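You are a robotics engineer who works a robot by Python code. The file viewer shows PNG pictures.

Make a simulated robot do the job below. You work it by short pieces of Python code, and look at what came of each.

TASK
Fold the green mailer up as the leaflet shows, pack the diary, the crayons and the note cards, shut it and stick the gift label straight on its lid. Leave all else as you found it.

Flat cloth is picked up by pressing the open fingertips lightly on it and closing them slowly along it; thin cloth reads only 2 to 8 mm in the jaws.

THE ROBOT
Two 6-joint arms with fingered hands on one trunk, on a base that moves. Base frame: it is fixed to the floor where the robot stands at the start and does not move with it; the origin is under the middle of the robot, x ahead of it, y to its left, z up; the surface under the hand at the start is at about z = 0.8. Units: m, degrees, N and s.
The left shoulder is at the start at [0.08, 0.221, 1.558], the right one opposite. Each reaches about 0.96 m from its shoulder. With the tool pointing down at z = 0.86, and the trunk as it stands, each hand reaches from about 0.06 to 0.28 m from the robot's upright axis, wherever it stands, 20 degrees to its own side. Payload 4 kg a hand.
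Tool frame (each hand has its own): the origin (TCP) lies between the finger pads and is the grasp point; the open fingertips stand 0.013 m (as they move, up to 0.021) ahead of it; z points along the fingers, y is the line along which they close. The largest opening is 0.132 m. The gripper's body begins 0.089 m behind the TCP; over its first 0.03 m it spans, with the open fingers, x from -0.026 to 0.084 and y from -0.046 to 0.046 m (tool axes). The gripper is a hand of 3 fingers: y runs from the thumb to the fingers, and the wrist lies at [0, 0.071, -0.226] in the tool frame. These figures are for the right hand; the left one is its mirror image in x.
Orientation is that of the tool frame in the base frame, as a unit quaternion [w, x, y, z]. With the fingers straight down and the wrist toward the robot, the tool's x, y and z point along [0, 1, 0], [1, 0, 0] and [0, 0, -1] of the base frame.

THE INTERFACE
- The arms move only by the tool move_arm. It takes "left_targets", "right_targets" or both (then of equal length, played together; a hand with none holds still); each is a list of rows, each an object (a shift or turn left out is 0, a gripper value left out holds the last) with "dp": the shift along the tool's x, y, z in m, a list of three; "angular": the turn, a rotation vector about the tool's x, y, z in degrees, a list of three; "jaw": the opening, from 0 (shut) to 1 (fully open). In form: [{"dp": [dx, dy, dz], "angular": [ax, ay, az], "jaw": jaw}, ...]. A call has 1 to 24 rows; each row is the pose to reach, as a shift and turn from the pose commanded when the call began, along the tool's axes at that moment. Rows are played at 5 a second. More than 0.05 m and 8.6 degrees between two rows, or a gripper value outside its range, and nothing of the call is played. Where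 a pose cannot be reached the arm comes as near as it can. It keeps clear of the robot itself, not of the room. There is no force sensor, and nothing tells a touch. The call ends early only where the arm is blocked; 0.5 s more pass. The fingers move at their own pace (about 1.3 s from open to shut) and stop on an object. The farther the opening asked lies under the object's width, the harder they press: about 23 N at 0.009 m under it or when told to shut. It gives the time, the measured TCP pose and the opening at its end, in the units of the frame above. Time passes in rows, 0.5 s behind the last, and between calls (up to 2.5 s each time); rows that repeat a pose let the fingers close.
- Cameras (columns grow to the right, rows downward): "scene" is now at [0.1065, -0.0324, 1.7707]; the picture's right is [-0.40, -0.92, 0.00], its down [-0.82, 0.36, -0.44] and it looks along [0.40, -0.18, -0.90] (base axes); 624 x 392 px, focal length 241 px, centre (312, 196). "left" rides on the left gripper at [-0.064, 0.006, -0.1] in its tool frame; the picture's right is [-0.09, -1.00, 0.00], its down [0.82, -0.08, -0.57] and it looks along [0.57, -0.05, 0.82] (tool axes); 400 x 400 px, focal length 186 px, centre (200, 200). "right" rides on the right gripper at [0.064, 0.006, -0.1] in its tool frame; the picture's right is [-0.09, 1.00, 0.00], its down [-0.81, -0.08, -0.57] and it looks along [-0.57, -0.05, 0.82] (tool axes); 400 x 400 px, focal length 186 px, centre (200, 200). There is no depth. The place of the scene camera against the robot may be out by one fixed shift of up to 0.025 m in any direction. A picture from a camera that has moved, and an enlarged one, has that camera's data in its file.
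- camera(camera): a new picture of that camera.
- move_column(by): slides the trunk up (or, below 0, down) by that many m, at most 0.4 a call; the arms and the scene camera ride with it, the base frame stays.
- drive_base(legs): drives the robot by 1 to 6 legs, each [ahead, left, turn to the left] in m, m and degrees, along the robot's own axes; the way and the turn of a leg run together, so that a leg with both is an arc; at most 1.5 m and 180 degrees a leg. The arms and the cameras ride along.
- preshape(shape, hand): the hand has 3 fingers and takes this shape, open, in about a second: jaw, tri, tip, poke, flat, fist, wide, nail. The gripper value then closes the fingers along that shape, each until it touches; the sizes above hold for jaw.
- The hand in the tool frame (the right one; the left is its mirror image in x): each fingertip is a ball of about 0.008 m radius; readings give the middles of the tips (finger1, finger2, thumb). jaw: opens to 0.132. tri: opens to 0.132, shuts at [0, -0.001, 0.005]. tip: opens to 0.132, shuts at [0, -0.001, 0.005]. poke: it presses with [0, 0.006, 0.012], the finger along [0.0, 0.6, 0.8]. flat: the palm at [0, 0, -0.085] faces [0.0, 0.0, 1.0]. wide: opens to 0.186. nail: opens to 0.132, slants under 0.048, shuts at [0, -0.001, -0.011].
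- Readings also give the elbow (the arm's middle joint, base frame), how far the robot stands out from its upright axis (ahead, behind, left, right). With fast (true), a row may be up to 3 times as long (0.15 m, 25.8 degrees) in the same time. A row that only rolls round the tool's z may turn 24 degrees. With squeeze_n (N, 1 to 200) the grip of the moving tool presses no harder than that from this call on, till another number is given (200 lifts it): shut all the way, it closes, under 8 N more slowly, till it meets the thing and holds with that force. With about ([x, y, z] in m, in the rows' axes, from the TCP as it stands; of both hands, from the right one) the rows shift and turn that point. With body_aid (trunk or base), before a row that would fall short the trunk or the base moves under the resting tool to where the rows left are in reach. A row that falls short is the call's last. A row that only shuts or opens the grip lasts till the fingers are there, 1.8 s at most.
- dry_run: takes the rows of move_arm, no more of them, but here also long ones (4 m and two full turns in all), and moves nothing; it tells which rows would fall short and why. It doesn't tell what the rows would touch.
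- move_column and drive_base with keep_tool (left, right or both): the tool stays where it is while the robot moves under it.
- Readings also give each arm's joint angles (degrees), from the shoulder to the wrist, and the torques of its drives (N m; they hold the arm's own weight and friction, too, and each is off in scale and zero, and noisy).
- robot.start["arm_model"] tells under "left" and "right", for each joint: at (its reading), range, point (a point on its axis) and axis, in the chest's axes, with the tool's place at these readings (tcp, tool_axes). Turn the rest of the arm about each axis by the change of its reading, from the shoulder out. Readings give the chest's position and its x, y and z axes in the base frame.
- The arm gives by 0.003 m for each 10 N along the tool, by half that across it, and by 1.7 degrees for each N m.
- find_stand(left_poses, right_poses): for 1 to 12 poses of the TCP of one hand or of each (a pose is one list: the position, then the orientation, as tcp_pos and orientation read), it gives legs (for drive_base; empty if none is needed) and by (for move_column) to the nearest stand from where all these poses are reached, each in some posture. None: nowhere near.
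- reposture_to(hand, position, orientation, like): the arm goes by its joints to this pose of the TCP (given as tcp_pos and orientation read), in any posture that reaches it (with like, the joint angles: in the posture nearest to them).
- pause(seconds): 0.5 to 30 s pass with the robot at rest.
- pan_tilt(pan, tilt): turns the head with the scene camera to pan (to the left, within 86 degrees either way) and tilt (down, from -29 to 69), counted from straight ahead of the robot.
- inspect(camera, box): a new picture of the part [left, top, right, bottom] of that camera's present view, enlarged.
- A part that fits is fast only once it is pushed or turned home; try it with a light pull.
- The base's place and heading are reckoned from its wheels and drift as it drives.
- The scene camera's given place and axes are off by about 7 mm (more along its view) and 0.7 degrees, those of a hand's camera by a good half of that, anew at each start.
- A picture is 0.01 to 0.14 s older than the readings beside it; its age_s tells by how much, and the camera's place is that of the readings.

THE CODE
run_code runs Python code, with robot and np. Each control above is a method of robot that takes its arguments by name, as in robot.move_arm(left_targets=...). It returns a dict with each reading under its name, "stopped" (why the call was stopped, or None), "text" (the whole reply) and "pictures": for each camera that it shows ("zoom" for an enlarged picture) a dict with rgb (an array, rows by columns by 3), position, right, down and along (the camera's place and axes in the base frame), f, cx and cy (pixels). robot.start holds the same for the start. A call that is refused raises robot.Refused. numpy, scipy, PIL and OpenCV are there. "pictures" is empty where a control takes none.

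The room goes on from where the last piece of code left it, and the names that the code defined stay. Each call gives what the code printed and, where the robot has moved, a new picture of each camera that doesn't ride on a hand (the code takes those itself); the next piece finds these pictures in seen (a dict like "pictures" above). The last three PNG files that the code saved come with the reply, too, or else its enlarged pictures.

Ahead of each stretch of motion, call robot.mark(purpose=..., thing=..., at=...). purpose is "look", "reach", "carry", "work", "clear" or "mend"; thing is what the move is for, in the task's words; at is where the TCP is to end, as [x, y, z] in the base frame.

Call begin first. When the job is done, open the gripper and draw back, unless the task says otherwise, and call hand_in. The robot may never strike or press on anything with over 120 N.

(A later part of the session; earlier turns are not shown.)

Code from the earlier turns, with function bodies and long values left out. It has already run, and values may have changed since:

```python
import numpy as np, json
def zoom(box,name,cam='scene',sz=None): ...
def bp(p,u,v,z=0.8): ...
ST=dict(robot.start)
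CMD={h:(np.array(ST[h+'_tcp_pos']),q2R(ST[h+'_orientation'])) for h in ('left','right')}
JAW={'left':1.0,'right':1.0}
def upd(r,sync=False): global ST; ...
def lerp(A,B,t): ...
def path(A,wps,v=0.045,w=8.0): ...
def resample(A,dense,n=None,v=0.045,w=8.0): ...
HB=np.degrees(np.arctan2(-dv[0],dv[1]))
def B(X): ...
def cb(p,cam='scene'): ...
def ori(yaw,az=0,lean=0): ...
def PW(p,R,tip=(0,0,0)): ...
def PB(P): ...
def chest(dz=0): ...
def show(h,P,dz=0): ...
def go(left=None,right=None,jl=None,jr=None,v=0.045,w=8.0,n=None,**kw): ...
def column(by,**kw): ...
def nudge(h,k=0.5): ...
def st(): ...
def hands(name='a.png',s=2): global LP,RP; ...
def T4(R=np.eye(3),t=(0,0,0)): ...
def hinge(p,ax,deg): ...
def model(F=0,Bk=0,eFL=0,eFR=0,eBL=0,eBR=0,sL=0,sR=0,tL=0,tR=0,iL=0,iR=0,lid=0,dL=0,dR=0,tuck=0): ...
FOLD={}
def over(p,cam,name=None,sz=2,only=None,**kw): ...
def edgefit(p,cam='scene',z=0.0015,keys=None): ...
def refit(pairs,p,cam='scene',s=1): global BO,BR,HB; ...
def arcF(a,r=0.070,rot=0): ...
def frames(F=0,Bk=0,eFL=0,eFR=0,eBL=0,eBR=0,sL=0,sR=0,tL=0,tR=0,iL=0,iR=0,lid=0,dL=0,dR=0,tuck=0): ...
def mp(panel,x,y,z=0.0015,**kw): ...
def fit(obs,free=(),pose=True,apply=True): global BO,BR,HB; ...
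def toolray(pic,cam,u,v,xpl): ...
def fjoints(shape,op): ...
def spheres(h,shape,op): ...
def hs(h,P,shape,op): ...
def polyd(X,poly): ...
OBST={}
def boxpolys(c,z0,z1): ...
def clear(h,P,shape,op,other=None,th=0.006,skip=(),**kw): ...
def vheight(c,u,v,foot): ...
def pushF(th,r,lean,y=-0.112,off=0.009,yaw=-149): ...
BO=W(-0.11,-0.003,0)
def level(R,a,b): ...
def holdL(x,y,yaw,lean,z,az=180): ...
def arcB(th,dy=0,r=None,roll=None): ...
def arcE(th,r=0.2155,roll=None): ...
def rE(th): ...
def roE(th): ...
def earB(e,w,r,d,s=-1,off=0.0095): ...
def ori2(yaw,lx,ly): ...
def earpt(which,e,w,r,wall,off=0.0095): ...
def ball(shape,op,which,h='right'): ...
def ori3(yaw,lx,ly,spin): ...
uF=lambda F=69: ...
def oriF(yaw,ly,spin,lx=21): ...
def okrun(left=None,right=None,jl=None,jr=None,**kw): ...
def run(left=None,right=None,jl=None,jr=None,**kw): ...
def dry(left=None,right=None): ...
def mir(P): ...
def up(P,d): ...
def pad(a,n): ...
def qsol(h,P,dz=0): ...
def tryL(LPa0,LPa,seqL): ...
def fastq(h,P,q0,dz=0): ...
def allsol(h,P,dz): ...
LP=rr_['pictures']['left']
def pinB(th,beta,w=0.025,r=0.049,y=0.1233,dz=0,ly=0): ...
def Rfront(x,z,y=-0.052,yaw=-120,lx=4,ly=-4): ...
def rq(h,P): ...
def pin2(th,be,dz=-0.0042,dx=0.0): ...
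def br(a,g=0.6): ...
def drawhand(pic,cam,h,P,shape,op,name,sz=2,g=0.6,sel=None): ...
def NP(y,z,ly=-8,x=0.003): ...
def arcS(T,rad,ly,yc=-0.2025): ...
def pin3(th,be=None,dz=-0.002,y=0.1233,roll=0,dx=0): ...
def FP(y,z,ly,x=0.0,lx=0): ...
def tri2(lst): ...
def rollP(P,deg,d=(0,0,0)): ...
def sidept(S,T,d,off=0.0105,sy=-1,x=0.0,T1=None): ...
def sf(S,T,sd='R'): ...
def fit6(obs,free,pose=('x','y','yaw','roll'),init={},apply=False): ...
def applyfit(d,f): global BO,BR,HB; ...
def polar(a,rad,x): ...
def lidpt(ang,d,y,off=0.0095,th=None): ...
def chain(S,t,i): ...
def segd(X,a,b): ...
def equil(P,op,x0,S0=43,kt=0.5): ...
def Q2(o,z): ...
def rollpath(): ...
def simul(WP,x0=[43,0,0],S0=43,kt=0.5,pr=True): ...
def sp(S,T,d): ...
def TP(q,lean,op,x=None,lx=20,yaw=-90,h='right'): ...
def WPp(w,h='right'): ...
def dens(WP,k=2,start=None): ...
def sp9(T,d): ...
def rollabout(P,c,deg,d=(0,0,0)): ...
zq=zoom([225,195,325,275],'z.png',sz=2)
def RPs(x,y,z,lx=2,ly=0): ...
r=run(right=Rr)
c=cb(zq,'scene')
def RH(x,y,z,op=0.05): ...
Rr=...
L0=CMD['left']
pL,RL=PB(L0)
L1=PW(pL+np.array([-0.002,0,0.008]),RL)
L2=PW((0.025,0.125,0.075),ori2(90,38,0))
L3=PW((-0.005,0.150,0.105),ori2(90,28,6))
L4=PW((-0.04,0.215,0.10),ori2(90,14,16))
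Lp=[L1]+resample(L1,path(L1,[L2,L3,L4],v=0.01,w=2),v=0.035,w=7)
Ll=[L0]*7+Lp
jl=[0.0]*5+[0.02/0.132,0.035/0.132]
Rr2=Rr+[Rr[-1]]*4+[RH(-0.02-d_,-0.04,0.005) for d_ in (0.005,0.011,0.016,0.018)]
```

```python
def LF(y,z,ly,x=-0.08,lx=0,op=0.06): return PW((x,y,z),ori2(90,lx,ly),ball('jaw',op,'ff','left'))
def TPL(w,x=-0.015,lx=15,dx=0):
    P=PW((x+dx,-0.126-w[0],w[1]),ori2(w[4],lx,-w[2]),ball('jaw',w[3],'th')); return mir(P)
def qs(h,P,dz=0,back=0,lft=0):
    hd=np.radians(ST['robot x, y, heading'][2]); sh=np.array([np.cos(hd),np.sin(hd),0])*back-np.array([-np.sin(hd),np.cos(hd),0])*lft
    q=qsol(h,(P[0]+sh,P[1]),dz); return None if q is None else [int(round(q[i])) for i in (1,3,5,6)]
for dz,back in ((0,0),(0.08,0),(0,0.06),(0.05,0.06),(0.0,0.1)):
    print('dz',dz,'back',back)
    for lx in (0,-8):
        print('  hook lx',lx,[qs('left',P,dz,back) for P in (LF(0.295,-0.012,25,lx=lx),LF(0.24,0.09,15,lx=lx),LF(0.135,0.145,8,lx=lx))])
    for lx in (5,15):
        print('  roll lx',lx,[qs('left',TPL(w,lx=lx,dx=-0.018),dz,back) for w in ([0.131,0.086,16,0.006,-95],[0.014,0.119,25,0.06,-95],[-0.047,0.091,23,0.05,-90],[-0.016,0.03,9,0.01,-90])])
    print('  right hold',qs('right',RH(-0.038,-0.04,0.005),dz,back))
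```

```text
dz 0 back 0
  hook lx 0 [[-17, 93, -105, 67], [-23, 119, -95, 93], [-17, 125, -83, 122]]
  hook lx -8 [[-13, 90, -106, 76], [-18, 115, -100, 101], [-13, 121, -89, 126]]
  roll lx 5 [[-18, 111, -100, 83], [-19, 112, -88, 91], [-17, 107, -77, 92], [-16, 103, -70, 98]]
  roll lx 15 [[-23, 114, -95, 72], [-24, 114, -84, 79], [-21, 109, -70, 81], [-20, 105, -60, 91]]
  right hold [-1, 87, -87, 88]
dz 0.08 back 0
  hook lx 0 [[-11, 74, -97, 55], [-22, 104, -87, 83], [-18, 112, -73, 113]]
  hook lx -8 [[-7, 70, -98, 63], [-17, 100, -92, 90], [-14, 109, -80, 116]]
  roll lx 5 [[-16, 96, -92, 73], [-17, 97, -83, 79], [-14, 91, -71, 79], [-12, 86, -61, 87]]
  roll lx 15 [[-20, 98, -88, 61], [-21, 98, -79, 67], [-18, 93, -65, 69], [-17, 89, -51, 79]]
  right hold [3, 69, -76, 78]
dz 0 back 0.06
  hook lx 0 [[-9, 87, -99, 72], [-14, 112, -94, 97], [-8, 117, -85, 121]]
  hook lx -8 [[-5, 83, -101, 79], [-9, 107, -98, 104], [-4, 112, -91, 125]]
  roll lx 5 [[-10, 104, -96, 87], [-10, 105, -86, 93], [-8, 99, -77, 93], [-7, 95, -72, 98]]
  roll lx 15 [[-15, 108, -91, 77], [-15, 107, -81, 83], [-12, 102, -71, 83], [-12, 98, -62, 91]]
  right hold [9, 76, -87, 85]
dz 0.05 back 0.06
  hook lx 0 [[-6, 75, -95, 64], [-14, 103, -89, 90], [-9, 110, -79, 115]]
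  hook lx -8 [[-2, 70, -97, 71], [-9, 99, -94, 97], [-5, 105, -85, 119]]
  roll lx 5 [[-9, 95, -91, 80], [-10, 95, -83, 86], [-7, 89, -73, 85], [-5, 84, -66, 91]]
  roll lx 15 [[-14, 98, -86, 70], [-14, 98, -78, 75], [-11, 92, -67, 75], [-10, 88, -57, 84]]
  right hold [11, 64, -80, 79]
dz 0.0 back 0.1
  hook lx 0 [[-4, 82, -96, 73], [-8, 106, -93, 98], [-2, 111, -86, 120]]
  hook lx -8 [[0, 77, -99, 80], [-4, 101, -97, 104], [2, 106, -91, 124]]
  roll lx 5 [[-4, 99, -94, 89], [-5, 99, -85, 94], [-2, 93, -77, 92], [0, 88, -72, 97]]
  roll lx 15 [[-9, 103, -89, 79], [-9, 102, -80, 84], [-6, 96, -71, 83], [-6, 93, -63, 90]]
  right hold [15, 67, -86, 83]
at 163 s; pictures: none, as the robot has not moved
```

```python
L2=PW((0.025,0.125,0.075),ori2(90,34,0)); L3=PW((-0.005,0.150,0.105),ori2(90,16,5)); L4=PW((-0.04,0.215,0.095),ori2(90,-3,15))
Lp=[L1]+resample(L1,path(L1,[L2,L3,L4],v=0.01,w=2),v=0.035,w=7.5)
for P in Lp: print(np.round(PB(P)[0],3),clear('left',P,'nail',0.035,other=('right',Rr[-1],'jaw',0.05),eFL=80,eBL=85),qs('left',P))
print(clear('left',L4,'jaw',0.132,eFL=80,eBL=85))
Ll=[L0]*7+Lp
robot.mark(purpose='reach',thing='green mailer floor and left side wall',at=L4[0].tolist())
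r=run(left=Ll,right=Rr2,jl=jl); st()
r=robot.preshape(shape='jaw',hand='left'); upd(r); JAW['left']=1.0
zp=zoom([230,150,400,275],'z.png',sz=2); hands('a.png')
```

```text
[0.043 0.124 0.023] ['front-block 3', 'eFL-palm -1', 'HAND thprox-thprox 26'] [-20, 95, -24, 79]
[0.031 0.125 0.056] ['HAND thprox-thprox 36'] [-21, 105, -37, 92]
[0.02  0.129 0.08 ] [] [-21, 111, -50, 96]
[0.008 0.139 0.092] [] [-20, 115, -61, 97]
[-0.004  0.149  0.104] [] [-19, 117, -71, 98]
[-0.016  0.17   0.102] [] [-18, 116, -80, 96]
[-0.028  0.193  0.098] [] [-17, 114, -89, 95]
[-0.04   0.215  0.095] [] [-15, 111, -98, 95]
[]
left pos [ 0.3994 -0.3505  0.8941] err [-0.0005 -0.0028 -0.0019] angerr 0.4 open 0.0344 q [17.0, -16.4, 0.0, 112.3, 55.5, -98.3, 94.7]
right pos [ 0.4377 -0.6     0.8172] err [0.0054 0.0006 0.0066] angerr 1.0 open 0.0502 q [-12.9, -1.6, 0.0, 89.9, 40.0, -88.0, 88.6]
left B [-0.0409  0.2122  0.0931] tips [[-0.0122, 0.026, -0.01], [0.0121, 0.0253, -0.0111], [-0.0003, -0.0261, -0.0131]] tq [-0.64, 1.94, -1.14, 9.71, 0.7, -0.17, 0.21]
right B [-0.0326 -0.04    0.0162] tips [[0.0121, 0.0329, 0.0053], [-0.0125, 0.0314, 0.0053], [0.0009, -0.0341, 0.0043]] tq [0.47, 0.14, -2.65, 1.76, -0.93, -1.32, 0.34]
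at 167 s; pictures: scene, z.png, a.png
```

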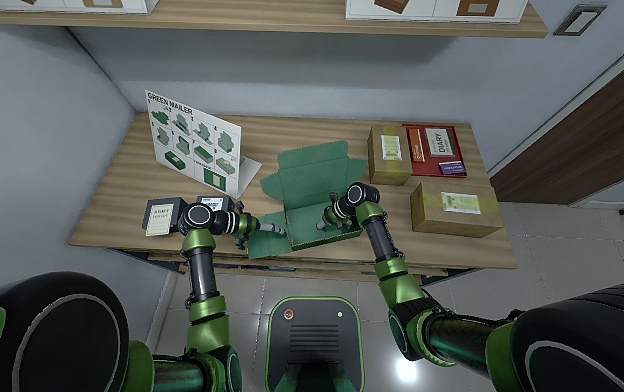

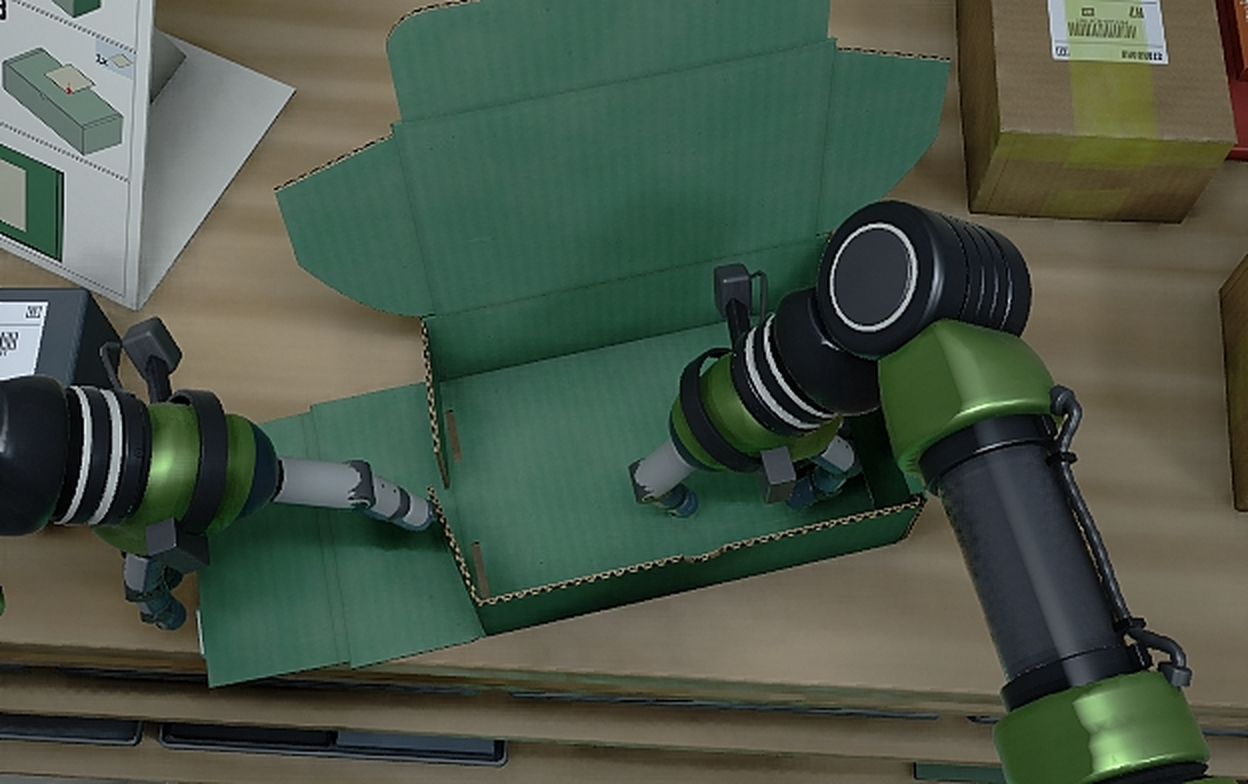

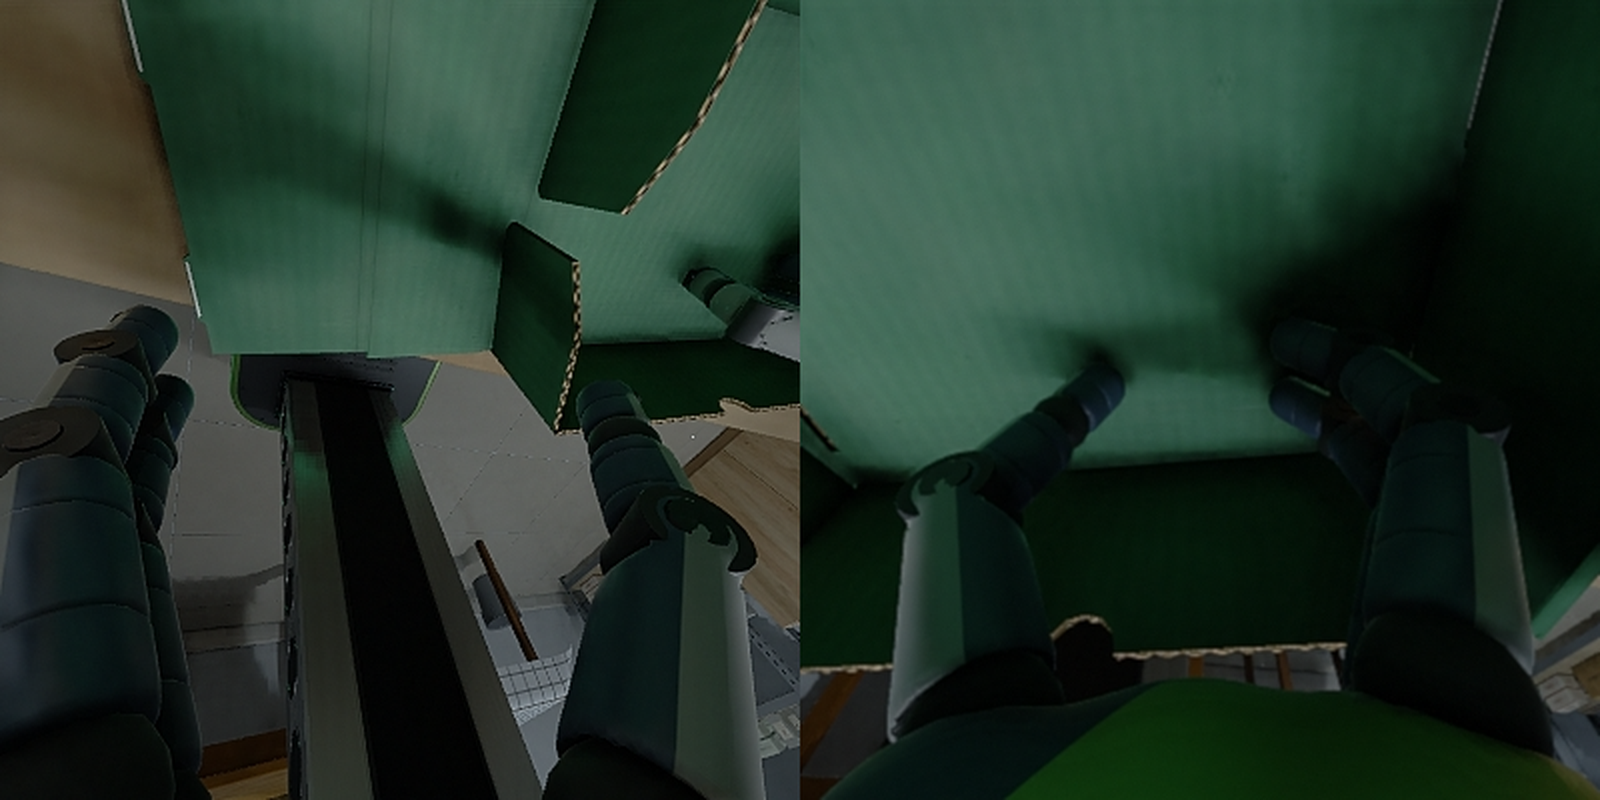

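```python
obs=[(zp,'scene',2,[('back',0.1567,0.1233,423,318),('sR',-0.0815,-0.202,926,497),('base',-0.0815,-0.126,906,538),('front',-0.1567,0.1233,478,603),('base',-0.0815,0.126,484,635),('lid',0.3167,0.1145,393,125),('lid',0.3167,-0.1145,835,38),('iL',-0.078,0.281,209,687),('sL',0.0815,0.202,311,405),('sL',-0.0815,0.202,352,668)]),
     (LP,'left',2,[('iL',-0.078,0.281,213,353),('sL',-0.0815,0.202,368,358),('base',-0.0815,0.126,493,350),('front',-0.1567,0.1233,558,432)])]
d,f=fit6(obs,('Bk','F','lid'),pose=('x','y','yaw'))
applyfit(d,f); print(BO,HB); FOLD.update(eFL=80,eBL=85)
over(LP,'left','l.png',sz=2)
c=cb(LP,'left')
print([np.round(bp(c,u/2,v/2,0.0),4).tolist() for u,v in ((0,263),(190,305),(430,356),(500,375))])
c=cb(zp,'scene'); print([np.round(bp(c,u/2,v/2,0.0),4).tolist() for u,v in ((0,641),(200,652),(500,668))])
st()
```

```text
{'x': -0.7, 'y': -0.7, 'yaw': 0.1} {'Bk': 83.7, 'F': 87.2, 'lid': -4.1}
[-0.2, 0.0, -1.1, -0.5, -3.1, 1.1, 0.2, -0.0, -0.7, 0.1, 1.3, -0.8, -0.3, 0.7, 2.0, 2.1, 1.0, 2.1, -0.1, -1.6, 2.7, 0.2, 0.6, -2.8, -3.5, -1.1, -0.5, -0.3]
[ 0.4646 -0.5571  0.801 ] 6.961512080830891
[[-0.0343, 0.3523, 0.0], [-0.0522, 0.2888, 0.0], [-0.0863, 0.1633, 0.0], [-0.1041, 0.1095, -0.0]]
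[[-0.0215, 0.3976, 0.0], [-0.0539, 0.286, 0.0], [-0.1018, 0.12, 0.0]]
left B [-0.0395  0.2133  0.0936] tips [[-0.0128, 0.0729, 0.0064], [0.0122, 0.0732, 0.0062], [-0.0004, -0.0712, 0.0053]] tq [-1.04, 2.61, -1.62, 8.65, 0.76, -0.04, 0.19]
right B [-0.0338 -0.0386  0.0157] tips [[0.0121, 0.0329, 0.0053], [-0.0119, 0.0335, 0.005], [0.0009, -0.0341, 0.0043]] tq [0.24, 1.07, -2.77, 2.26, -1.16, -1.11, 0.3]
at 167 s; pictures: l.png
```

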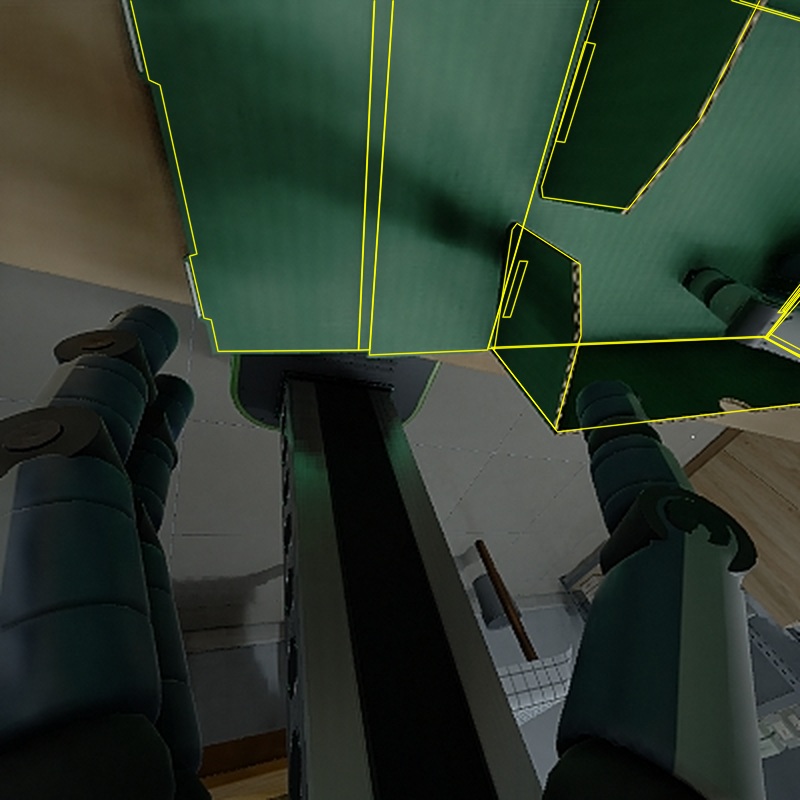

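```python
def LFa(S,x,ly,op=0.06,rad=0.147,lx=-8):
    a=np.radians(S)-np.arcsin(0.0093/rad); return LF(0.126+rad*np.cos(a),0.0015+rad*np.sin(a),ly,x=x,lx=lx,op=op)
A=CMD['left']
w1=LF(0.302,0.045,23,x=-0.078,lx=-8); w2=LF(0.301,0.008,25,x=-0.0825,lx=-8); w3=LF(0.297,-0.015,25,x=-0.0825,lx=-8); w4=LF(0.284,-0.016,25,x=-0.0825,lx=-8); w5=LF(0.273,-0.013,25,x=-0.0825,lx=-8)
Lp=[lerp(A,w1,0.35),lerp(A,w1,0.7),w1,w2,w3,w4,w5,LFa(3,-0.082,25),LFa(9,-0.080,24),LFa(16,-0.076,23),LFa(24,-0.071,22)]
ops=[0.11,0.09,0.07,0.06]
for i,P in enumerate(Lp): print(np.round(PB(P)[0],3),clear('left',P,'jaw',(ops+[0.06]*20)[i],sL=([0]*7+[3,9,16,24])[i],th=0.005),qs('left',P))
robot.mark(purpose='work',thing='green mailer left side wall',at=Lp[-1][0].tolist())
r=run(left=Lp,jl=[o_/0.132 for o_ in ops]); st()
zp=zoom([230,150,400,275],'z.png',sz=2); hands('a.png'); over(zp,'scene','z.png',sz=2,sL=24)
```

```text
[-0.052  0.234  0.084] [] [-16, 109, -103, 91]
[-0.064  0.253  0.073] [] [-16, 106, -107, 88]
[-0.075  0.269  0.064] [] [-16, 103, -111, 85]
[-0.08   0.269  0.028] ['table-f1tip -2'] [-15, 95, -109, 78]
[-0.08   0.265  0.005] ['table-f1tip -25'] [-14, 91, -107, 75]
[-0.08   0.252  0.004] ['table-f1tip -26'] [-15, 91, -104, 76]
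[-0.08   0.241  0.007] ['iL-f1dist -2', 'iL-f1mid -0', 'table-f1tip -23'] [-15, 92, -103, 78]
[-0.079  0.241  0.02 ] ['iL-f1dist -4', 'iL-f1mid 1', 'iL-f1tip 4', 'table-f1tip -10'] [-16, 95, -104, 80]
[-0.077  0.24   0.035] ['iL-f1dist -3', 'iL-f1mid 2'] [-16, 98, -104, 83]
[-0.073  0.237  0.052] ['iL-f1dist -3', 'iL-f1mid 0', 'iL-f2dist 3'] [-17, 102, -104, 86]
[-0.068  0.23   0.071] ['iL-f1dist -3', 'iL-f2dist -1', 'iL-f1mid 1'] [-17, 106, -104, 90]
left pos [ 0.3683 -0.3382  0.8715] err [-0.0005 -0.0016 -0.0009] angerr 0.5 open 0.0604 q [25.5, -16.9, 0.0, 105.5, 61.1, -104.4, 89.9]
left B [-0.0691  0.229   0.0705] tips [[-0.0116, 0.0389, 0.0054], [0.0117, 0.0376, 0.0043], [0.0005, -0.038, 0.0051]] tq [-0.62, 3.74, -0.84, 8.77, 1.17, -0.1, 0.11]
right B [-0.0339 -0.0383  0.0157] tips [[0.0121, 0.0329, 0.0053], [-0.0119, 0.0335, 0.005], [0.0009, -0.0341, 0.0043]] tq [0.13, 0.52, -3.03, 1.89, -1.25, -1.17, 0.41]
at 170 s; pictures: scene, a.png, z.png
```

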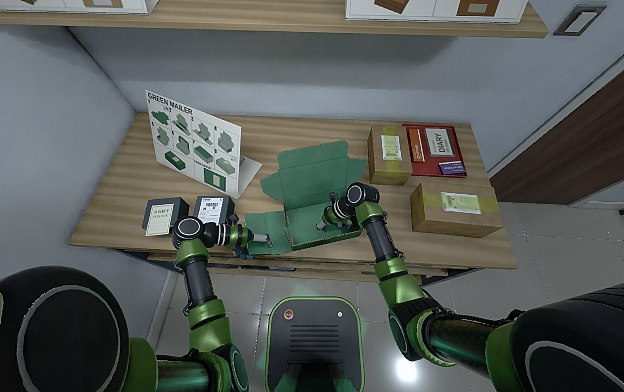

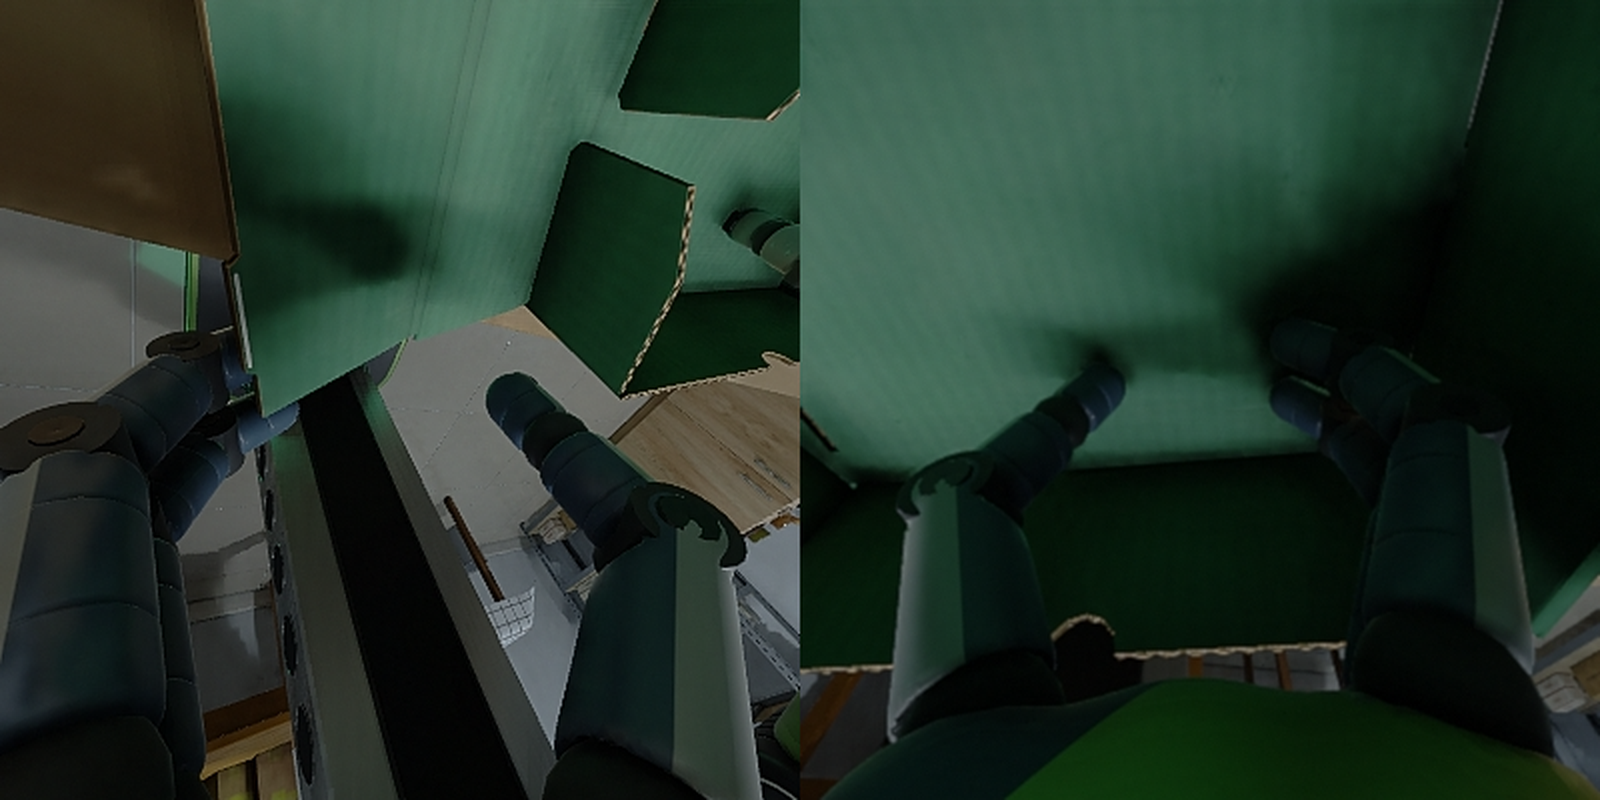

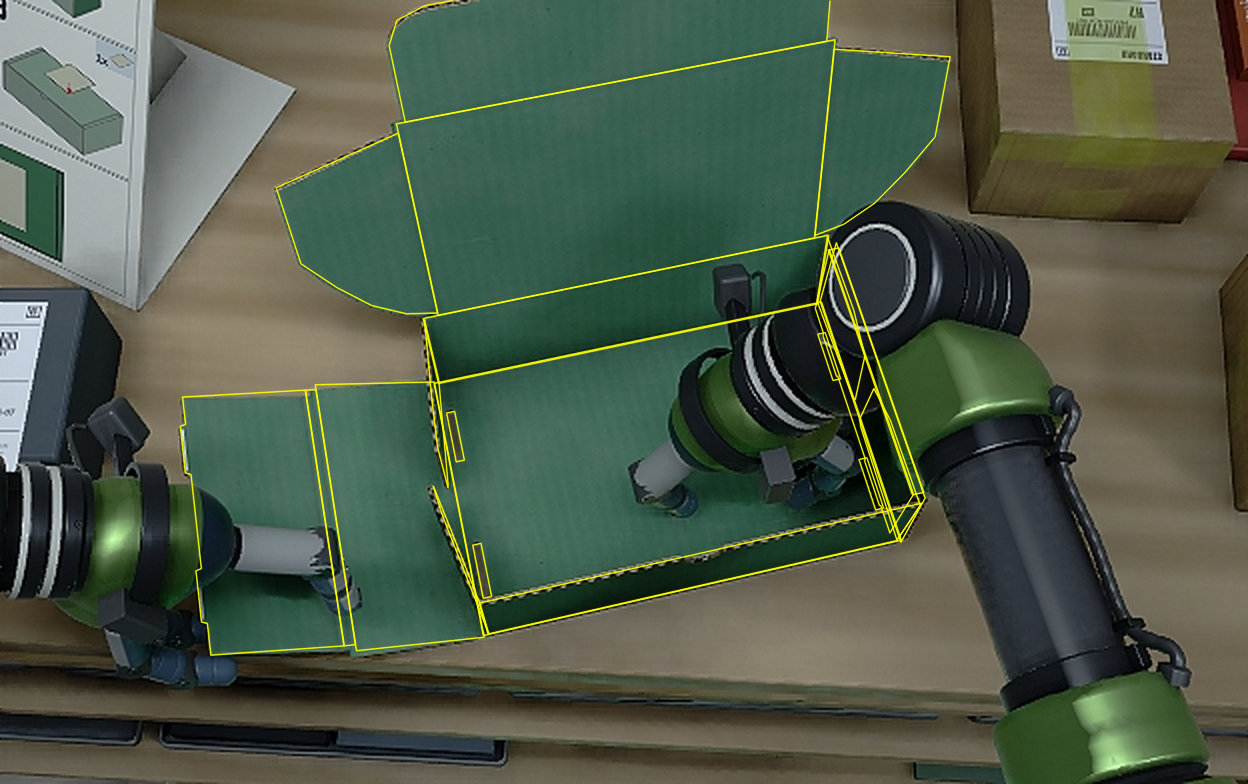

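```python
up_=[LFa(S,x,ly,op) for S,x,ly,op in ((35,-0.066,21,0.055),(46,-0.062,19,0.05),(57,-0.058,17,0.045),(68,-0.056,15,0.04),(78,-0.055,13,0.035),(87,-0.055,12,0.03),(94,-0.055,12,0.03))]
dn_=[LFa(S,x,ly,0.03) for S,x,ly in ((84,-0.055,12),(70,-0.055,13),(56,-0.055,14),(43,-0.055,15))]
def WL(w,x=None,lx=4):
    x=-0.012 if x is None else x
    return mir(PW((x,-0.126-w[0],w[1]),ori2(w[4],lx,-w[2]),ball('jaw',w[3],'th')))
hop=[LF(0.262,0.098,14,x=-0.05,lx=-6,op=0.025),LF(0.272,0.122,13,x=-0.04,lx=-2,op=0.015),WL([0.124,0.134,13,0.006,-92],x=-0.025,lx=2)]
Lp=up_+dn_+hop; ops=[0.055,0.05,0.045,0.04,0.035,0.03,0.03,0.03,0.03,0.03,0.03,0.025,0.015,0.006]
for P,op,S in zip(Lp,ops,(35,46,57,68,78,87,90,84,70,56,43,43,43,43)): print(np.round(PB(P)[0],3),clear('left',P,'jaw',op,sL=S,th=0.004,other=('right',CMD['right'],'jaw',0.05)),qs('left',P))
robot.mark(purpose='work',thing='green mailer left side wall',at=Lp[-1][0].tolist())
r=run(left=Lp,jl=[o_/0.132 for o_ in ops]); st()
zp=zoom([230,150,400,275],'z.png',sz=2); hands('a.png'); over(zp,'scene','z.png',sz=2,sL=43)
```

```text
[-0.064  0.22   0.095] ['iL-f2dist -1', 'iL-f2tip -0', 'iL-f1dist 0'] [-17, 110, -103, 96]
[-0.06   0.205  0.116] ['iL-f2tip 0', 'iL-f2dist 1', 'iL-f1dist 3'] [-16, 114, -102, 101]
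[-0.056  0.186  0.133] ['iL-f2tip 2', 'iL-f2dist 2'] [-16, 117, -100, 107]
[-0.054  0.164  0.146] ['iL-f2tip 2'] [-15, 119, -97, 113]
[-0.054  0.142  0.154] ['iL-f2tip 3'] [-13, 120, -95, 117]
[-0.054  0.122  0.157] ['iL-f2tip 3'] [-12, 120, -93, 121]
[-0.054  0.104  0.158] ['iL-f2dist -3', 'iL-f2tip -3', 'iL-f1dist -0'] [-11, 119, -90, 123]
[-0.054  0.129  0.156] ['iL-f2tip 3'] [-13, 120, -93, 120]
[-0.054  0.164  0.146] ['iL-f2tip 3'] [-14, 119, -97, 114]
[-0.054  0.195  0.128] ['iL-f2tip 2', 'iL-f2dist 2'] [-15, 117, -100, 107]
[-0.053  0.219  0.105] ['iL-f2dist 0', 'iL-f2tip 2', 'iL-f1dist 3'] [-15, 113, -102, 101]
[-0.049  0.243  0.108] [] [-15, 114, -105, 97]
[-0.04   0.258  0.13 ] [] [-15, 118, -108, 96]
[-0.025  0.262  0.136] [] [-15, 119, -105, 94]
left pos [ 0.4082 -0.2993  0.9368] err [ 0.0006  0.001  -0.0006] angerr 0.4 open 0.0046 q [25.9, -15.8, 0.0, 119.6, 55.2, -105.7, 93.5]
left B [-0.0248  0.2627  0.1358] tips [[-0.012, 0.011, 0.0063], [0.011, 0.011, 0.0048], [-0.0007, -0.0117, 0.0049]] tq [-2.0, 2.15, -1.29, 9.08, 0.83, 0.04, 0.09]
right B [-0.0333 -0.0379  0.0168] tips [[0.0121, 0.0329, 0.0053], [-0.0119, 0.0335, 0.005], [0.0009, -0.0341, 0.0043]] tq [1.02, 1.64, -2.64, 1.95, -1.27, -0.83, 0.13]
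at 175 s; pictures: scene, a.png, z.png
```

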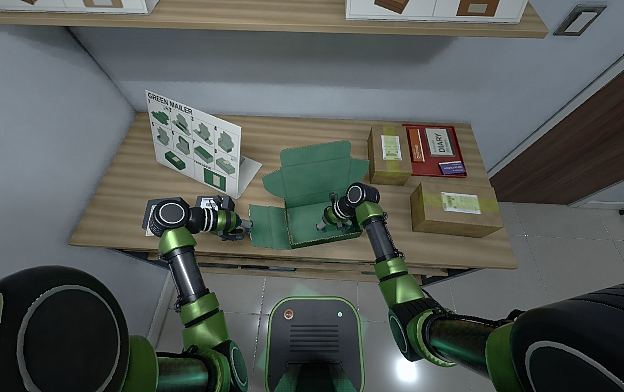

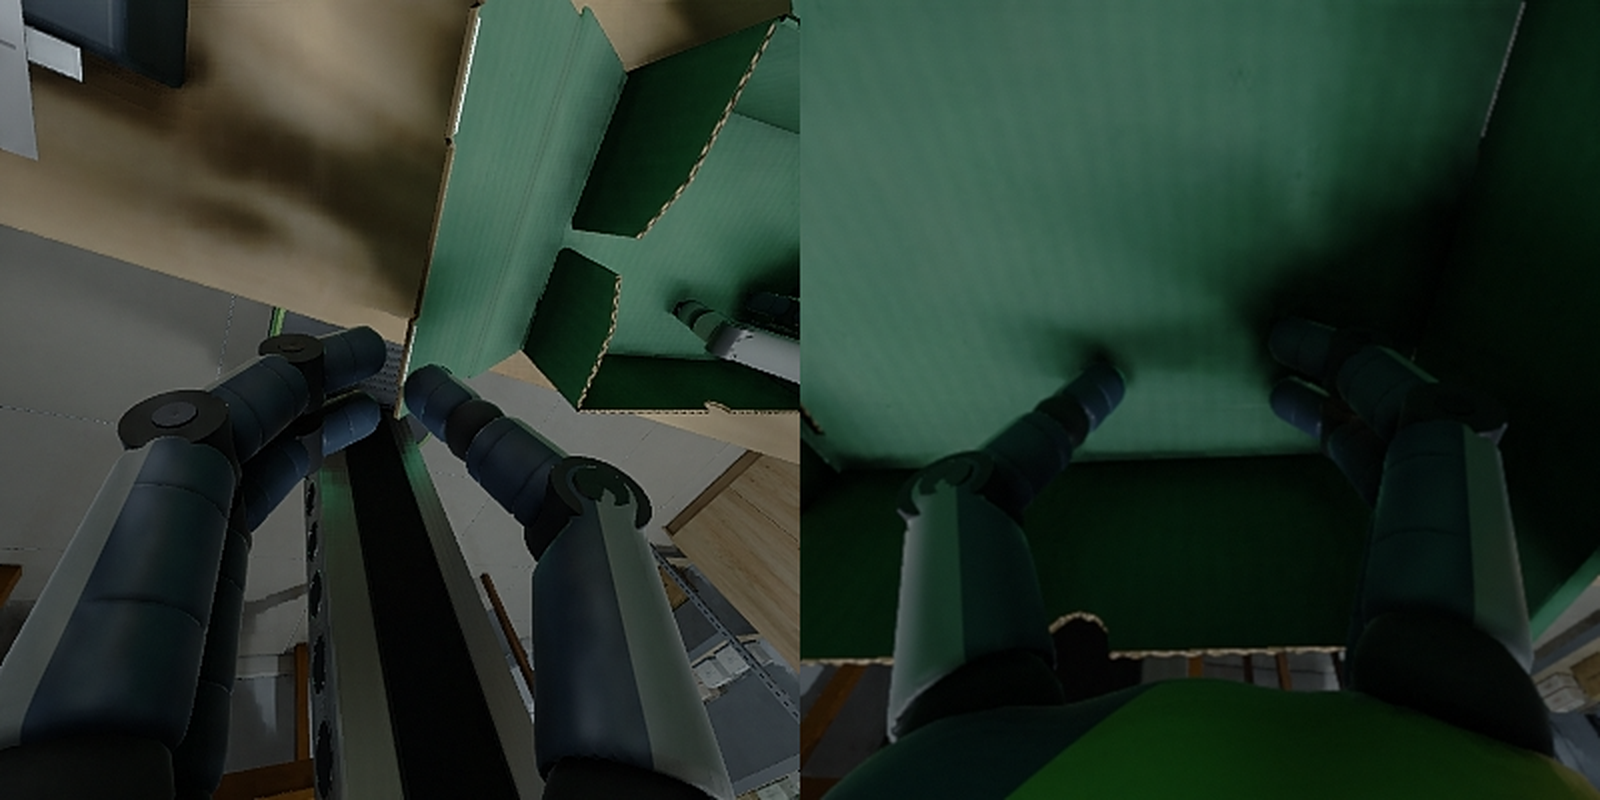

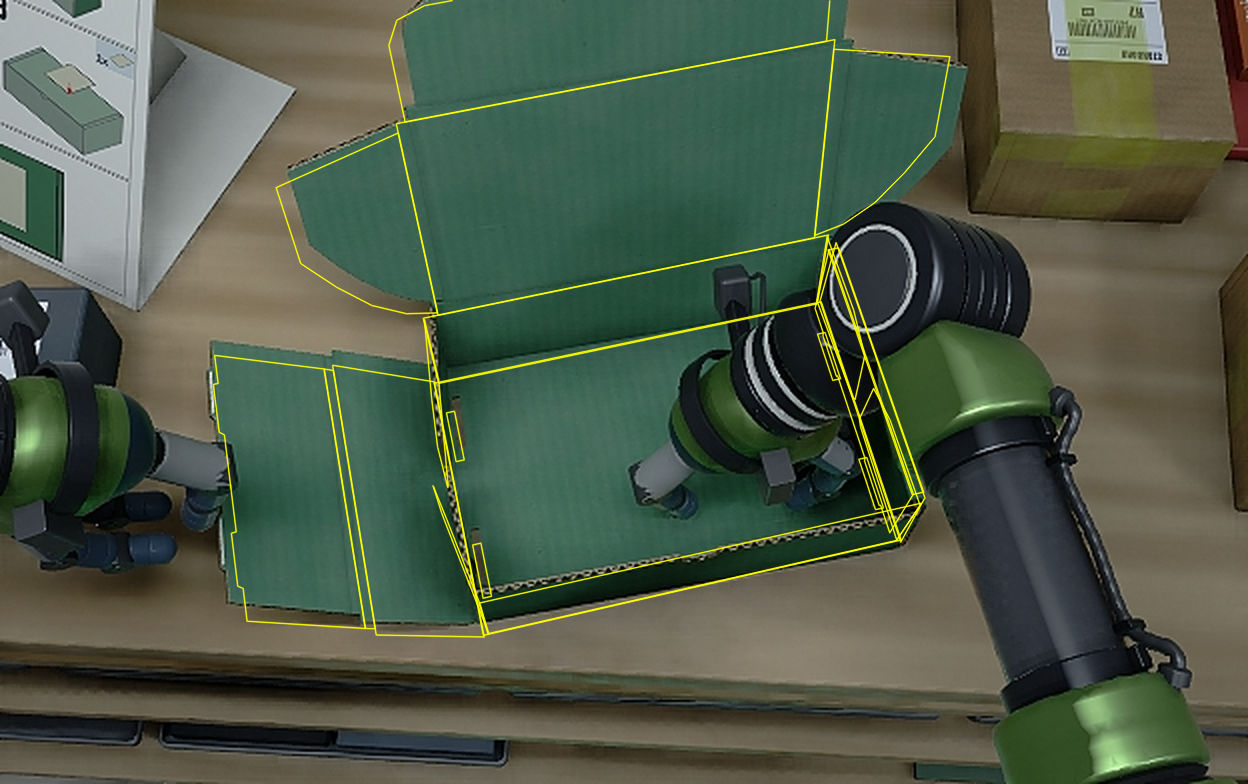

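```python
obs=[(zp,'scene',2,[('back',0.1567,0.1233,431,302),('sR',-0.0815,-0.202,926,503),('base',-0.0815,-0.126,905,544),('front',-0.1567,0.1233,475,593),('base',-0.0815,0.126,480,623),('lid',0.3167,0.1145,405,108),('lid',0.3167,-0.1145,853,40),('iL',-0.078,0.281,229,603),('iL',0.078,0.281,211,342),('sL',0.0815,0.202,332,351),('sL',-0.0815,0.202,362,621)]),
     (LP,'left',2,[('iL',-0.078,0.281,400,418),('base',-0.0815,0.126,523,351),('front',-0.1567,0.1233,581,409),('sL',0.0815,0.202,585,8),('base',0.0815,0.126,626,72)])]
d,f=fit6(obs,('Bk','F','lid','sL','tL'),pose=('x','y','yaw'),init={'sL':39})
applyfit(d,f); print(BO,HB)
d,f=fit6([(LP,'left',2,[('eFL',-0.1390,0.2,619,275),('eBL',0.139,0.2,640,237)])],('eFL','eBL'),pose=(),init={'eFL':88,'eBL':88}); 
over(LP,'left','l.png',sz=2,eFL=f['eFL'],eBL=f['eBL']); print(model()['eFL'])
```

```text
{'x': 2.8, 'y': -3.3, 'yaw': -2.6} {'Bk': 83.0, 'F': 85.3, 'lid': -2.9, 'sL': 36.7, 'tL': 2.9}
[1.0, -0.1, -0.7, -1.2, -2.1, 0.2, 0.3, -0.3, -0.2, -1.2, 2.7, -0.1, -0.6, 0.1, 1.4, 1.7, 1.1, -1.8, 1.4, 1.6, 1.0, -1.5, -1.5, -0.5, -2.6, -2.8, -0.9, -0.1, -0.7, 2.1, -2.1, 0.1]
[ 0.4678 -0.56    0.801 ] 4.374097781428572
{} {'eFL': 85.3, 'eBL': 83.5}
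[-0.0, 0.8, 0.6, -3.1]
[[-0.0845  0.1233  0.0015]
 [-0.0845  0.196   0.0015]
 [-0.088   0.2     0.0015]
 [-0.139   0.2     0.0015]
 [-0.151   0.1755  0.0015]
 [-0.1545  0.1233  0.0015]
 [-0.0845  0.1233  0.0015]]
at 175 s; pictures: l.png
```

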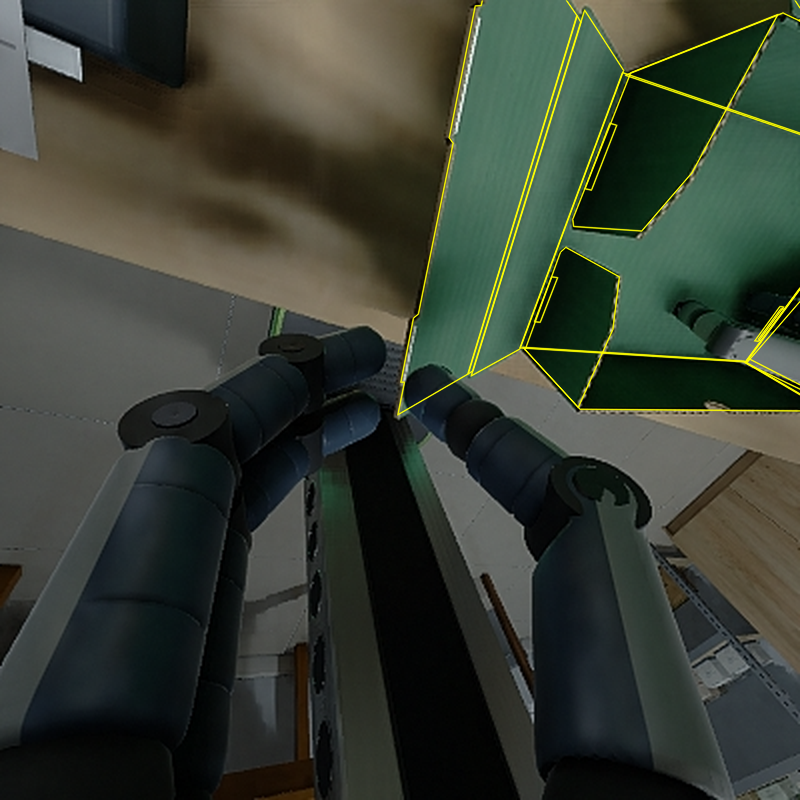

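```python
FOLD.update(eFL=85,eBL=84)
def TP(q,lean,op,x=-0.014,lx=4,yaw=-90,h='right'):
    P=PW((x,q[1],q[2]),ori2(yaw,lx,-lean),ball('jaw',op,'th'))
    return P if h=='right' else mir(P)
def simulL(WP,x0,S0,kt):
    prev=None
    for w in WP:
        w=np.array(w,float)
        if prev is not None:
            for t in (0.2,0.4,0.6,0.8):
                u=prev+(w-prev)*t; x0,_=equil(WPp(u),u[3],x0,S0,kt)
        x0,con=equil(WPp(w),w[3],x0,S0,kt); prev=w; P=WPp(w,'left')
        print(np.round(w,3).tolist(),np.round(x0),con,clear('left',P,'jaw',w[3],sL=x0[0],tL=x0[1],iL=x0[2],eFL=90,eBL=90,skip=('sL','tL','iL','eFL','eBL'),th=0.008,other=('right',CMD['right'],'jaw',0.05)),qs('left',P))
WPL=[[0.141,0.112,16,0.006,-91],[0.144,0.090,18,0.006,-90],[0.139,0.076,20,0.006,-90],[0.126,0.083,21,0.012,-90],[0.110,0.096,22,0.02,-90],[0.088,0.110,22,0.03,-90],[0.062,0.122,22,0.04,-90],[0.036,0.128,20,0.05,-90],[0.016,0.129,15,0.056,-90],[0.003,0.128,10,0.06,-90],[-0.010,0.126,9,0.06,-90],[-0.025,0.119,12,0.06,-90],sp(90,60,0.042)+[17,0.06,-90],sp(90,75,0.043)+[21,0.057,-90],sp(90,90,0.044)+[23,0.053,-90]]
simulL(WPL,[37,1.5,1.5],37,5)
```

```text
[0.141, 0.112, 16.0, 0.006, -91.0] [37.  0.  0.] [] [] [-11, 110, -107, 86]
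[0.144, 0.09, 18.0, 0.006, -90.0] [37.  0. -0.] [] [] [-10, 105, -107, 81]
[0.139, 0.076, 20.0, 0.006, -90.0] [25. 11. 12.] ['in:thmid@72(-0.1)'] [] [-10, 102, -106, 78]
[0.126, 0.083, 21.0, 0.012, -90.0] [46.  1.  1.] ['in:thmid@72(-0.0)'] [] [-10, 103, -106, 79]
[0.11, 0.096, 22.0, 0.02, -90.0] [52.  1.  1.] ['in:thmid@72(-0.0)'] [] [-11, 104, -105, 82]
[0.088, 0.11, 22.0, 0.03, -90.0] [60.  2.  2.] ['in:thmid@72(-0.0)'] [] [-11, 107, -103, 85]
[0.062, 0.122, 22.0, 0.04, -90.0] [70.  3.  3.] ['in:thmid@72(-0.0)'] [] [-12, 109, -100, 88]
[0.036, 0.128, 20.0, 0.05, -90.0] [79.  4.  4.] ['in:thmid@71(-0.0)'] [] [-13, 112, -97, 92]
[0.016, 0.129, 15.0, 0.056, -90.0] [86.  5.  4.] ['in:thmid@69(-0.0)'] [] [-13, 114, -93, 97]
[0.003, 0.128, 10.0, 0.06, -90.0] [90.  6.  6.] ['in:thmid@67(-0.0)'] [] [-12, 116, -91, 102]
[-0.01, 0.126, 9.0, 0.06, -90.0] [90. 12. 11.] ['in:thtip@42(-0.0)'] [] [-12, 116, -89, 104]
[-0.025, 0.119, 12.0, 0.06, -90.0] [91. 23. 20.] ['in:thtip@40(-0.1)'] [] [-12, 113, -86, 103]
[-0.035, 0.112, 17.0, 0.06, -90.0] [91. 31. 27.] ['in:thtip@41(-0.1)'] [] [-12, 110, -84, 98]
[-0.043, 0.103, 21.0, 0.057, -90.0] [91. 39. 34.] ['in:thtip@41(-0.1)'] [] [-12, 106, -82, 95]
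[-0.049, 0.091, 23.0, 0.053, -90.0] [91. 47. 42.] ['in:thtip@43(-0.1)'] [] [-12, 103, -80, 92]
at 175 s; pictures: none, as the robot has not moved
```

```python
WPL=[[0.145,0.116,16,0.006,-91],[0.152,0.092,19,0.006,-90],[0.151,0.073,21,0.006,-90],[0.141,0.072,21,0.006,-90],[0.133,0.080,21,0.010,-90],[0.124,0.089,21,0.014,-90],[0.106,0.103,21,0.022,-90],[0.084,0.116,21,0.03,-90],[0.059,0.125,21,0.04,-90],[0.036,0.129,19,0.05,-90],[0.017,0.129,14,0.056,-90],[0.005,0.128,10,0.06,-90],[-0.005,0.127,9,0.06,-90],[-0.015,0.124,10,0.06,-90],[-0.026,0.119,12,0.06,-90]]
simulL(WPL,[37,1.5,1.5],37,5)
Lp=[WPp(w,'left') for w in WPL]
robot.mark(purpose='work',thing='green mailer left side wall',at=Lp[-1][0].tolist())
r=run(left=Lp,jl=[w[3]/0.132 for w in WPL]); st()
zp=zoom([230,150,400,275],'z.png',sz=2); hands('a.png'); over(zp,'scene','z.png',sz=2,sL=90,tL=35,iL=10,eFL=90,eBL=90)
```

```text
[0.145, 0.116, 16.0, 0.006, -91.0] [37.  0.  0.] [] [] [-11, 111, -108, 86]
[0.152, 0.092, 19.0, 0.006, -90.0] [37.  0. -0.] [] [] [-10, 105, -109, 80]
[0.151, 0.073, 21.0, 0.006, -90.0] [37.  0. -0.] [] [] [-9, 100, -108, 76]
[0.141, 0.072, 21.0, 0.006, -90.0] [39.  0.  0.] ['in:thmid@72(0.0)'] [] [-10, 100, -107, 77]
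[0.133, 0.08, 21.0, 0.01, -90.0] [43.  1.  1.] ['in:thmid@72(-0.0)'] [] [-10, 102, -106, 79]
[0.124, 0.089, 21.0, 0.014, -90.0] [46.  1.  1.] ['in:thmid@72(-0.0)'] [] [-10, 104, -106, 80]
[0.106, 0.103, 21.0, 0.022, -90.0] [54.  2.  2.] ['in:thmid@72(-0.0)'] [] [-11, 106, -105, 84]
[0.084, 0.116, 21.0, 0.03, -90.0] [62.  3.  2.] ['in:thmid@72(-0.0)'] [] [-12, 109, -103, 87]
[0.059, 0.125, 21.0, 0.04, -90.0] [71.  4.  3.] ['in:thmid@72(-0.0)'] [] [-12, 111, -100, 90]
[0.036, 0.129, 19.0, 0.05, -90.0] [79.  4.  4.] ['in:thmid@72(-0.0)'] [] [-13, 112, -96, 93]
[0.017, 0.129, 14.0, 0.056, -90.0] [86.  5.  4.] ['in:thmid@69(-0.0)'] [] [-13, 115, -93, 98]
[0.005, 0.128, 10.0, 0.06, -90.0] [90.  6.  5.] ['in:thmid@67(-0.0)'] [] [-12, 116, -91, 102]
[-0.005, 0.127, 9.0, 0.06, -90.0] [90. 10.  9.] ['in:thmid@67(-0.0)'] [] [-12, 116, -90, 104]
[-0.015, 0.124, 10.0, 0.06, -90.0] [91. 16. 14.] ['in:thtip@41(-0.0)'] [] [-12, 115, -88, 104]
[-0.026, 0.119, 12.0, 0.06, -90.0] [91. 24. 21.] ['in:thtip@41(-0.1)'] [] [-12, 113, -86, 103]
left pos [ 0.4436 -0.4227  0.9175] err [0.0001 0.0006 0.0005] angerr 0.4 open 0.059 q [-0.1, -12.5, 0.0, 113.8, 50.5, -86.4, 102.3]
left B [-0.0136  0.1388  0.1165] tips [[-0.0117, 0.0381, 0.0054], [0.0123, 0.0375, 0.0049], [-0.0002, -0.0376, 0.0035]] tq [-1.01, 4.82, -1.62, 7.96, 0.96, 0.5, 0.05]
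right B [-0.0345 -0.0362  0.0164] tips [[0.0121, 0.0329, 0.0053], [-0.0119, 0.0335, 0.005], [0.0009, -0.0341, 0.0043]] tq [0.93, 2.24, -2.96, 2.74, -1.19, -0.67, 0.27]
at 178 s; pictures: scene, a.png, z.png
```

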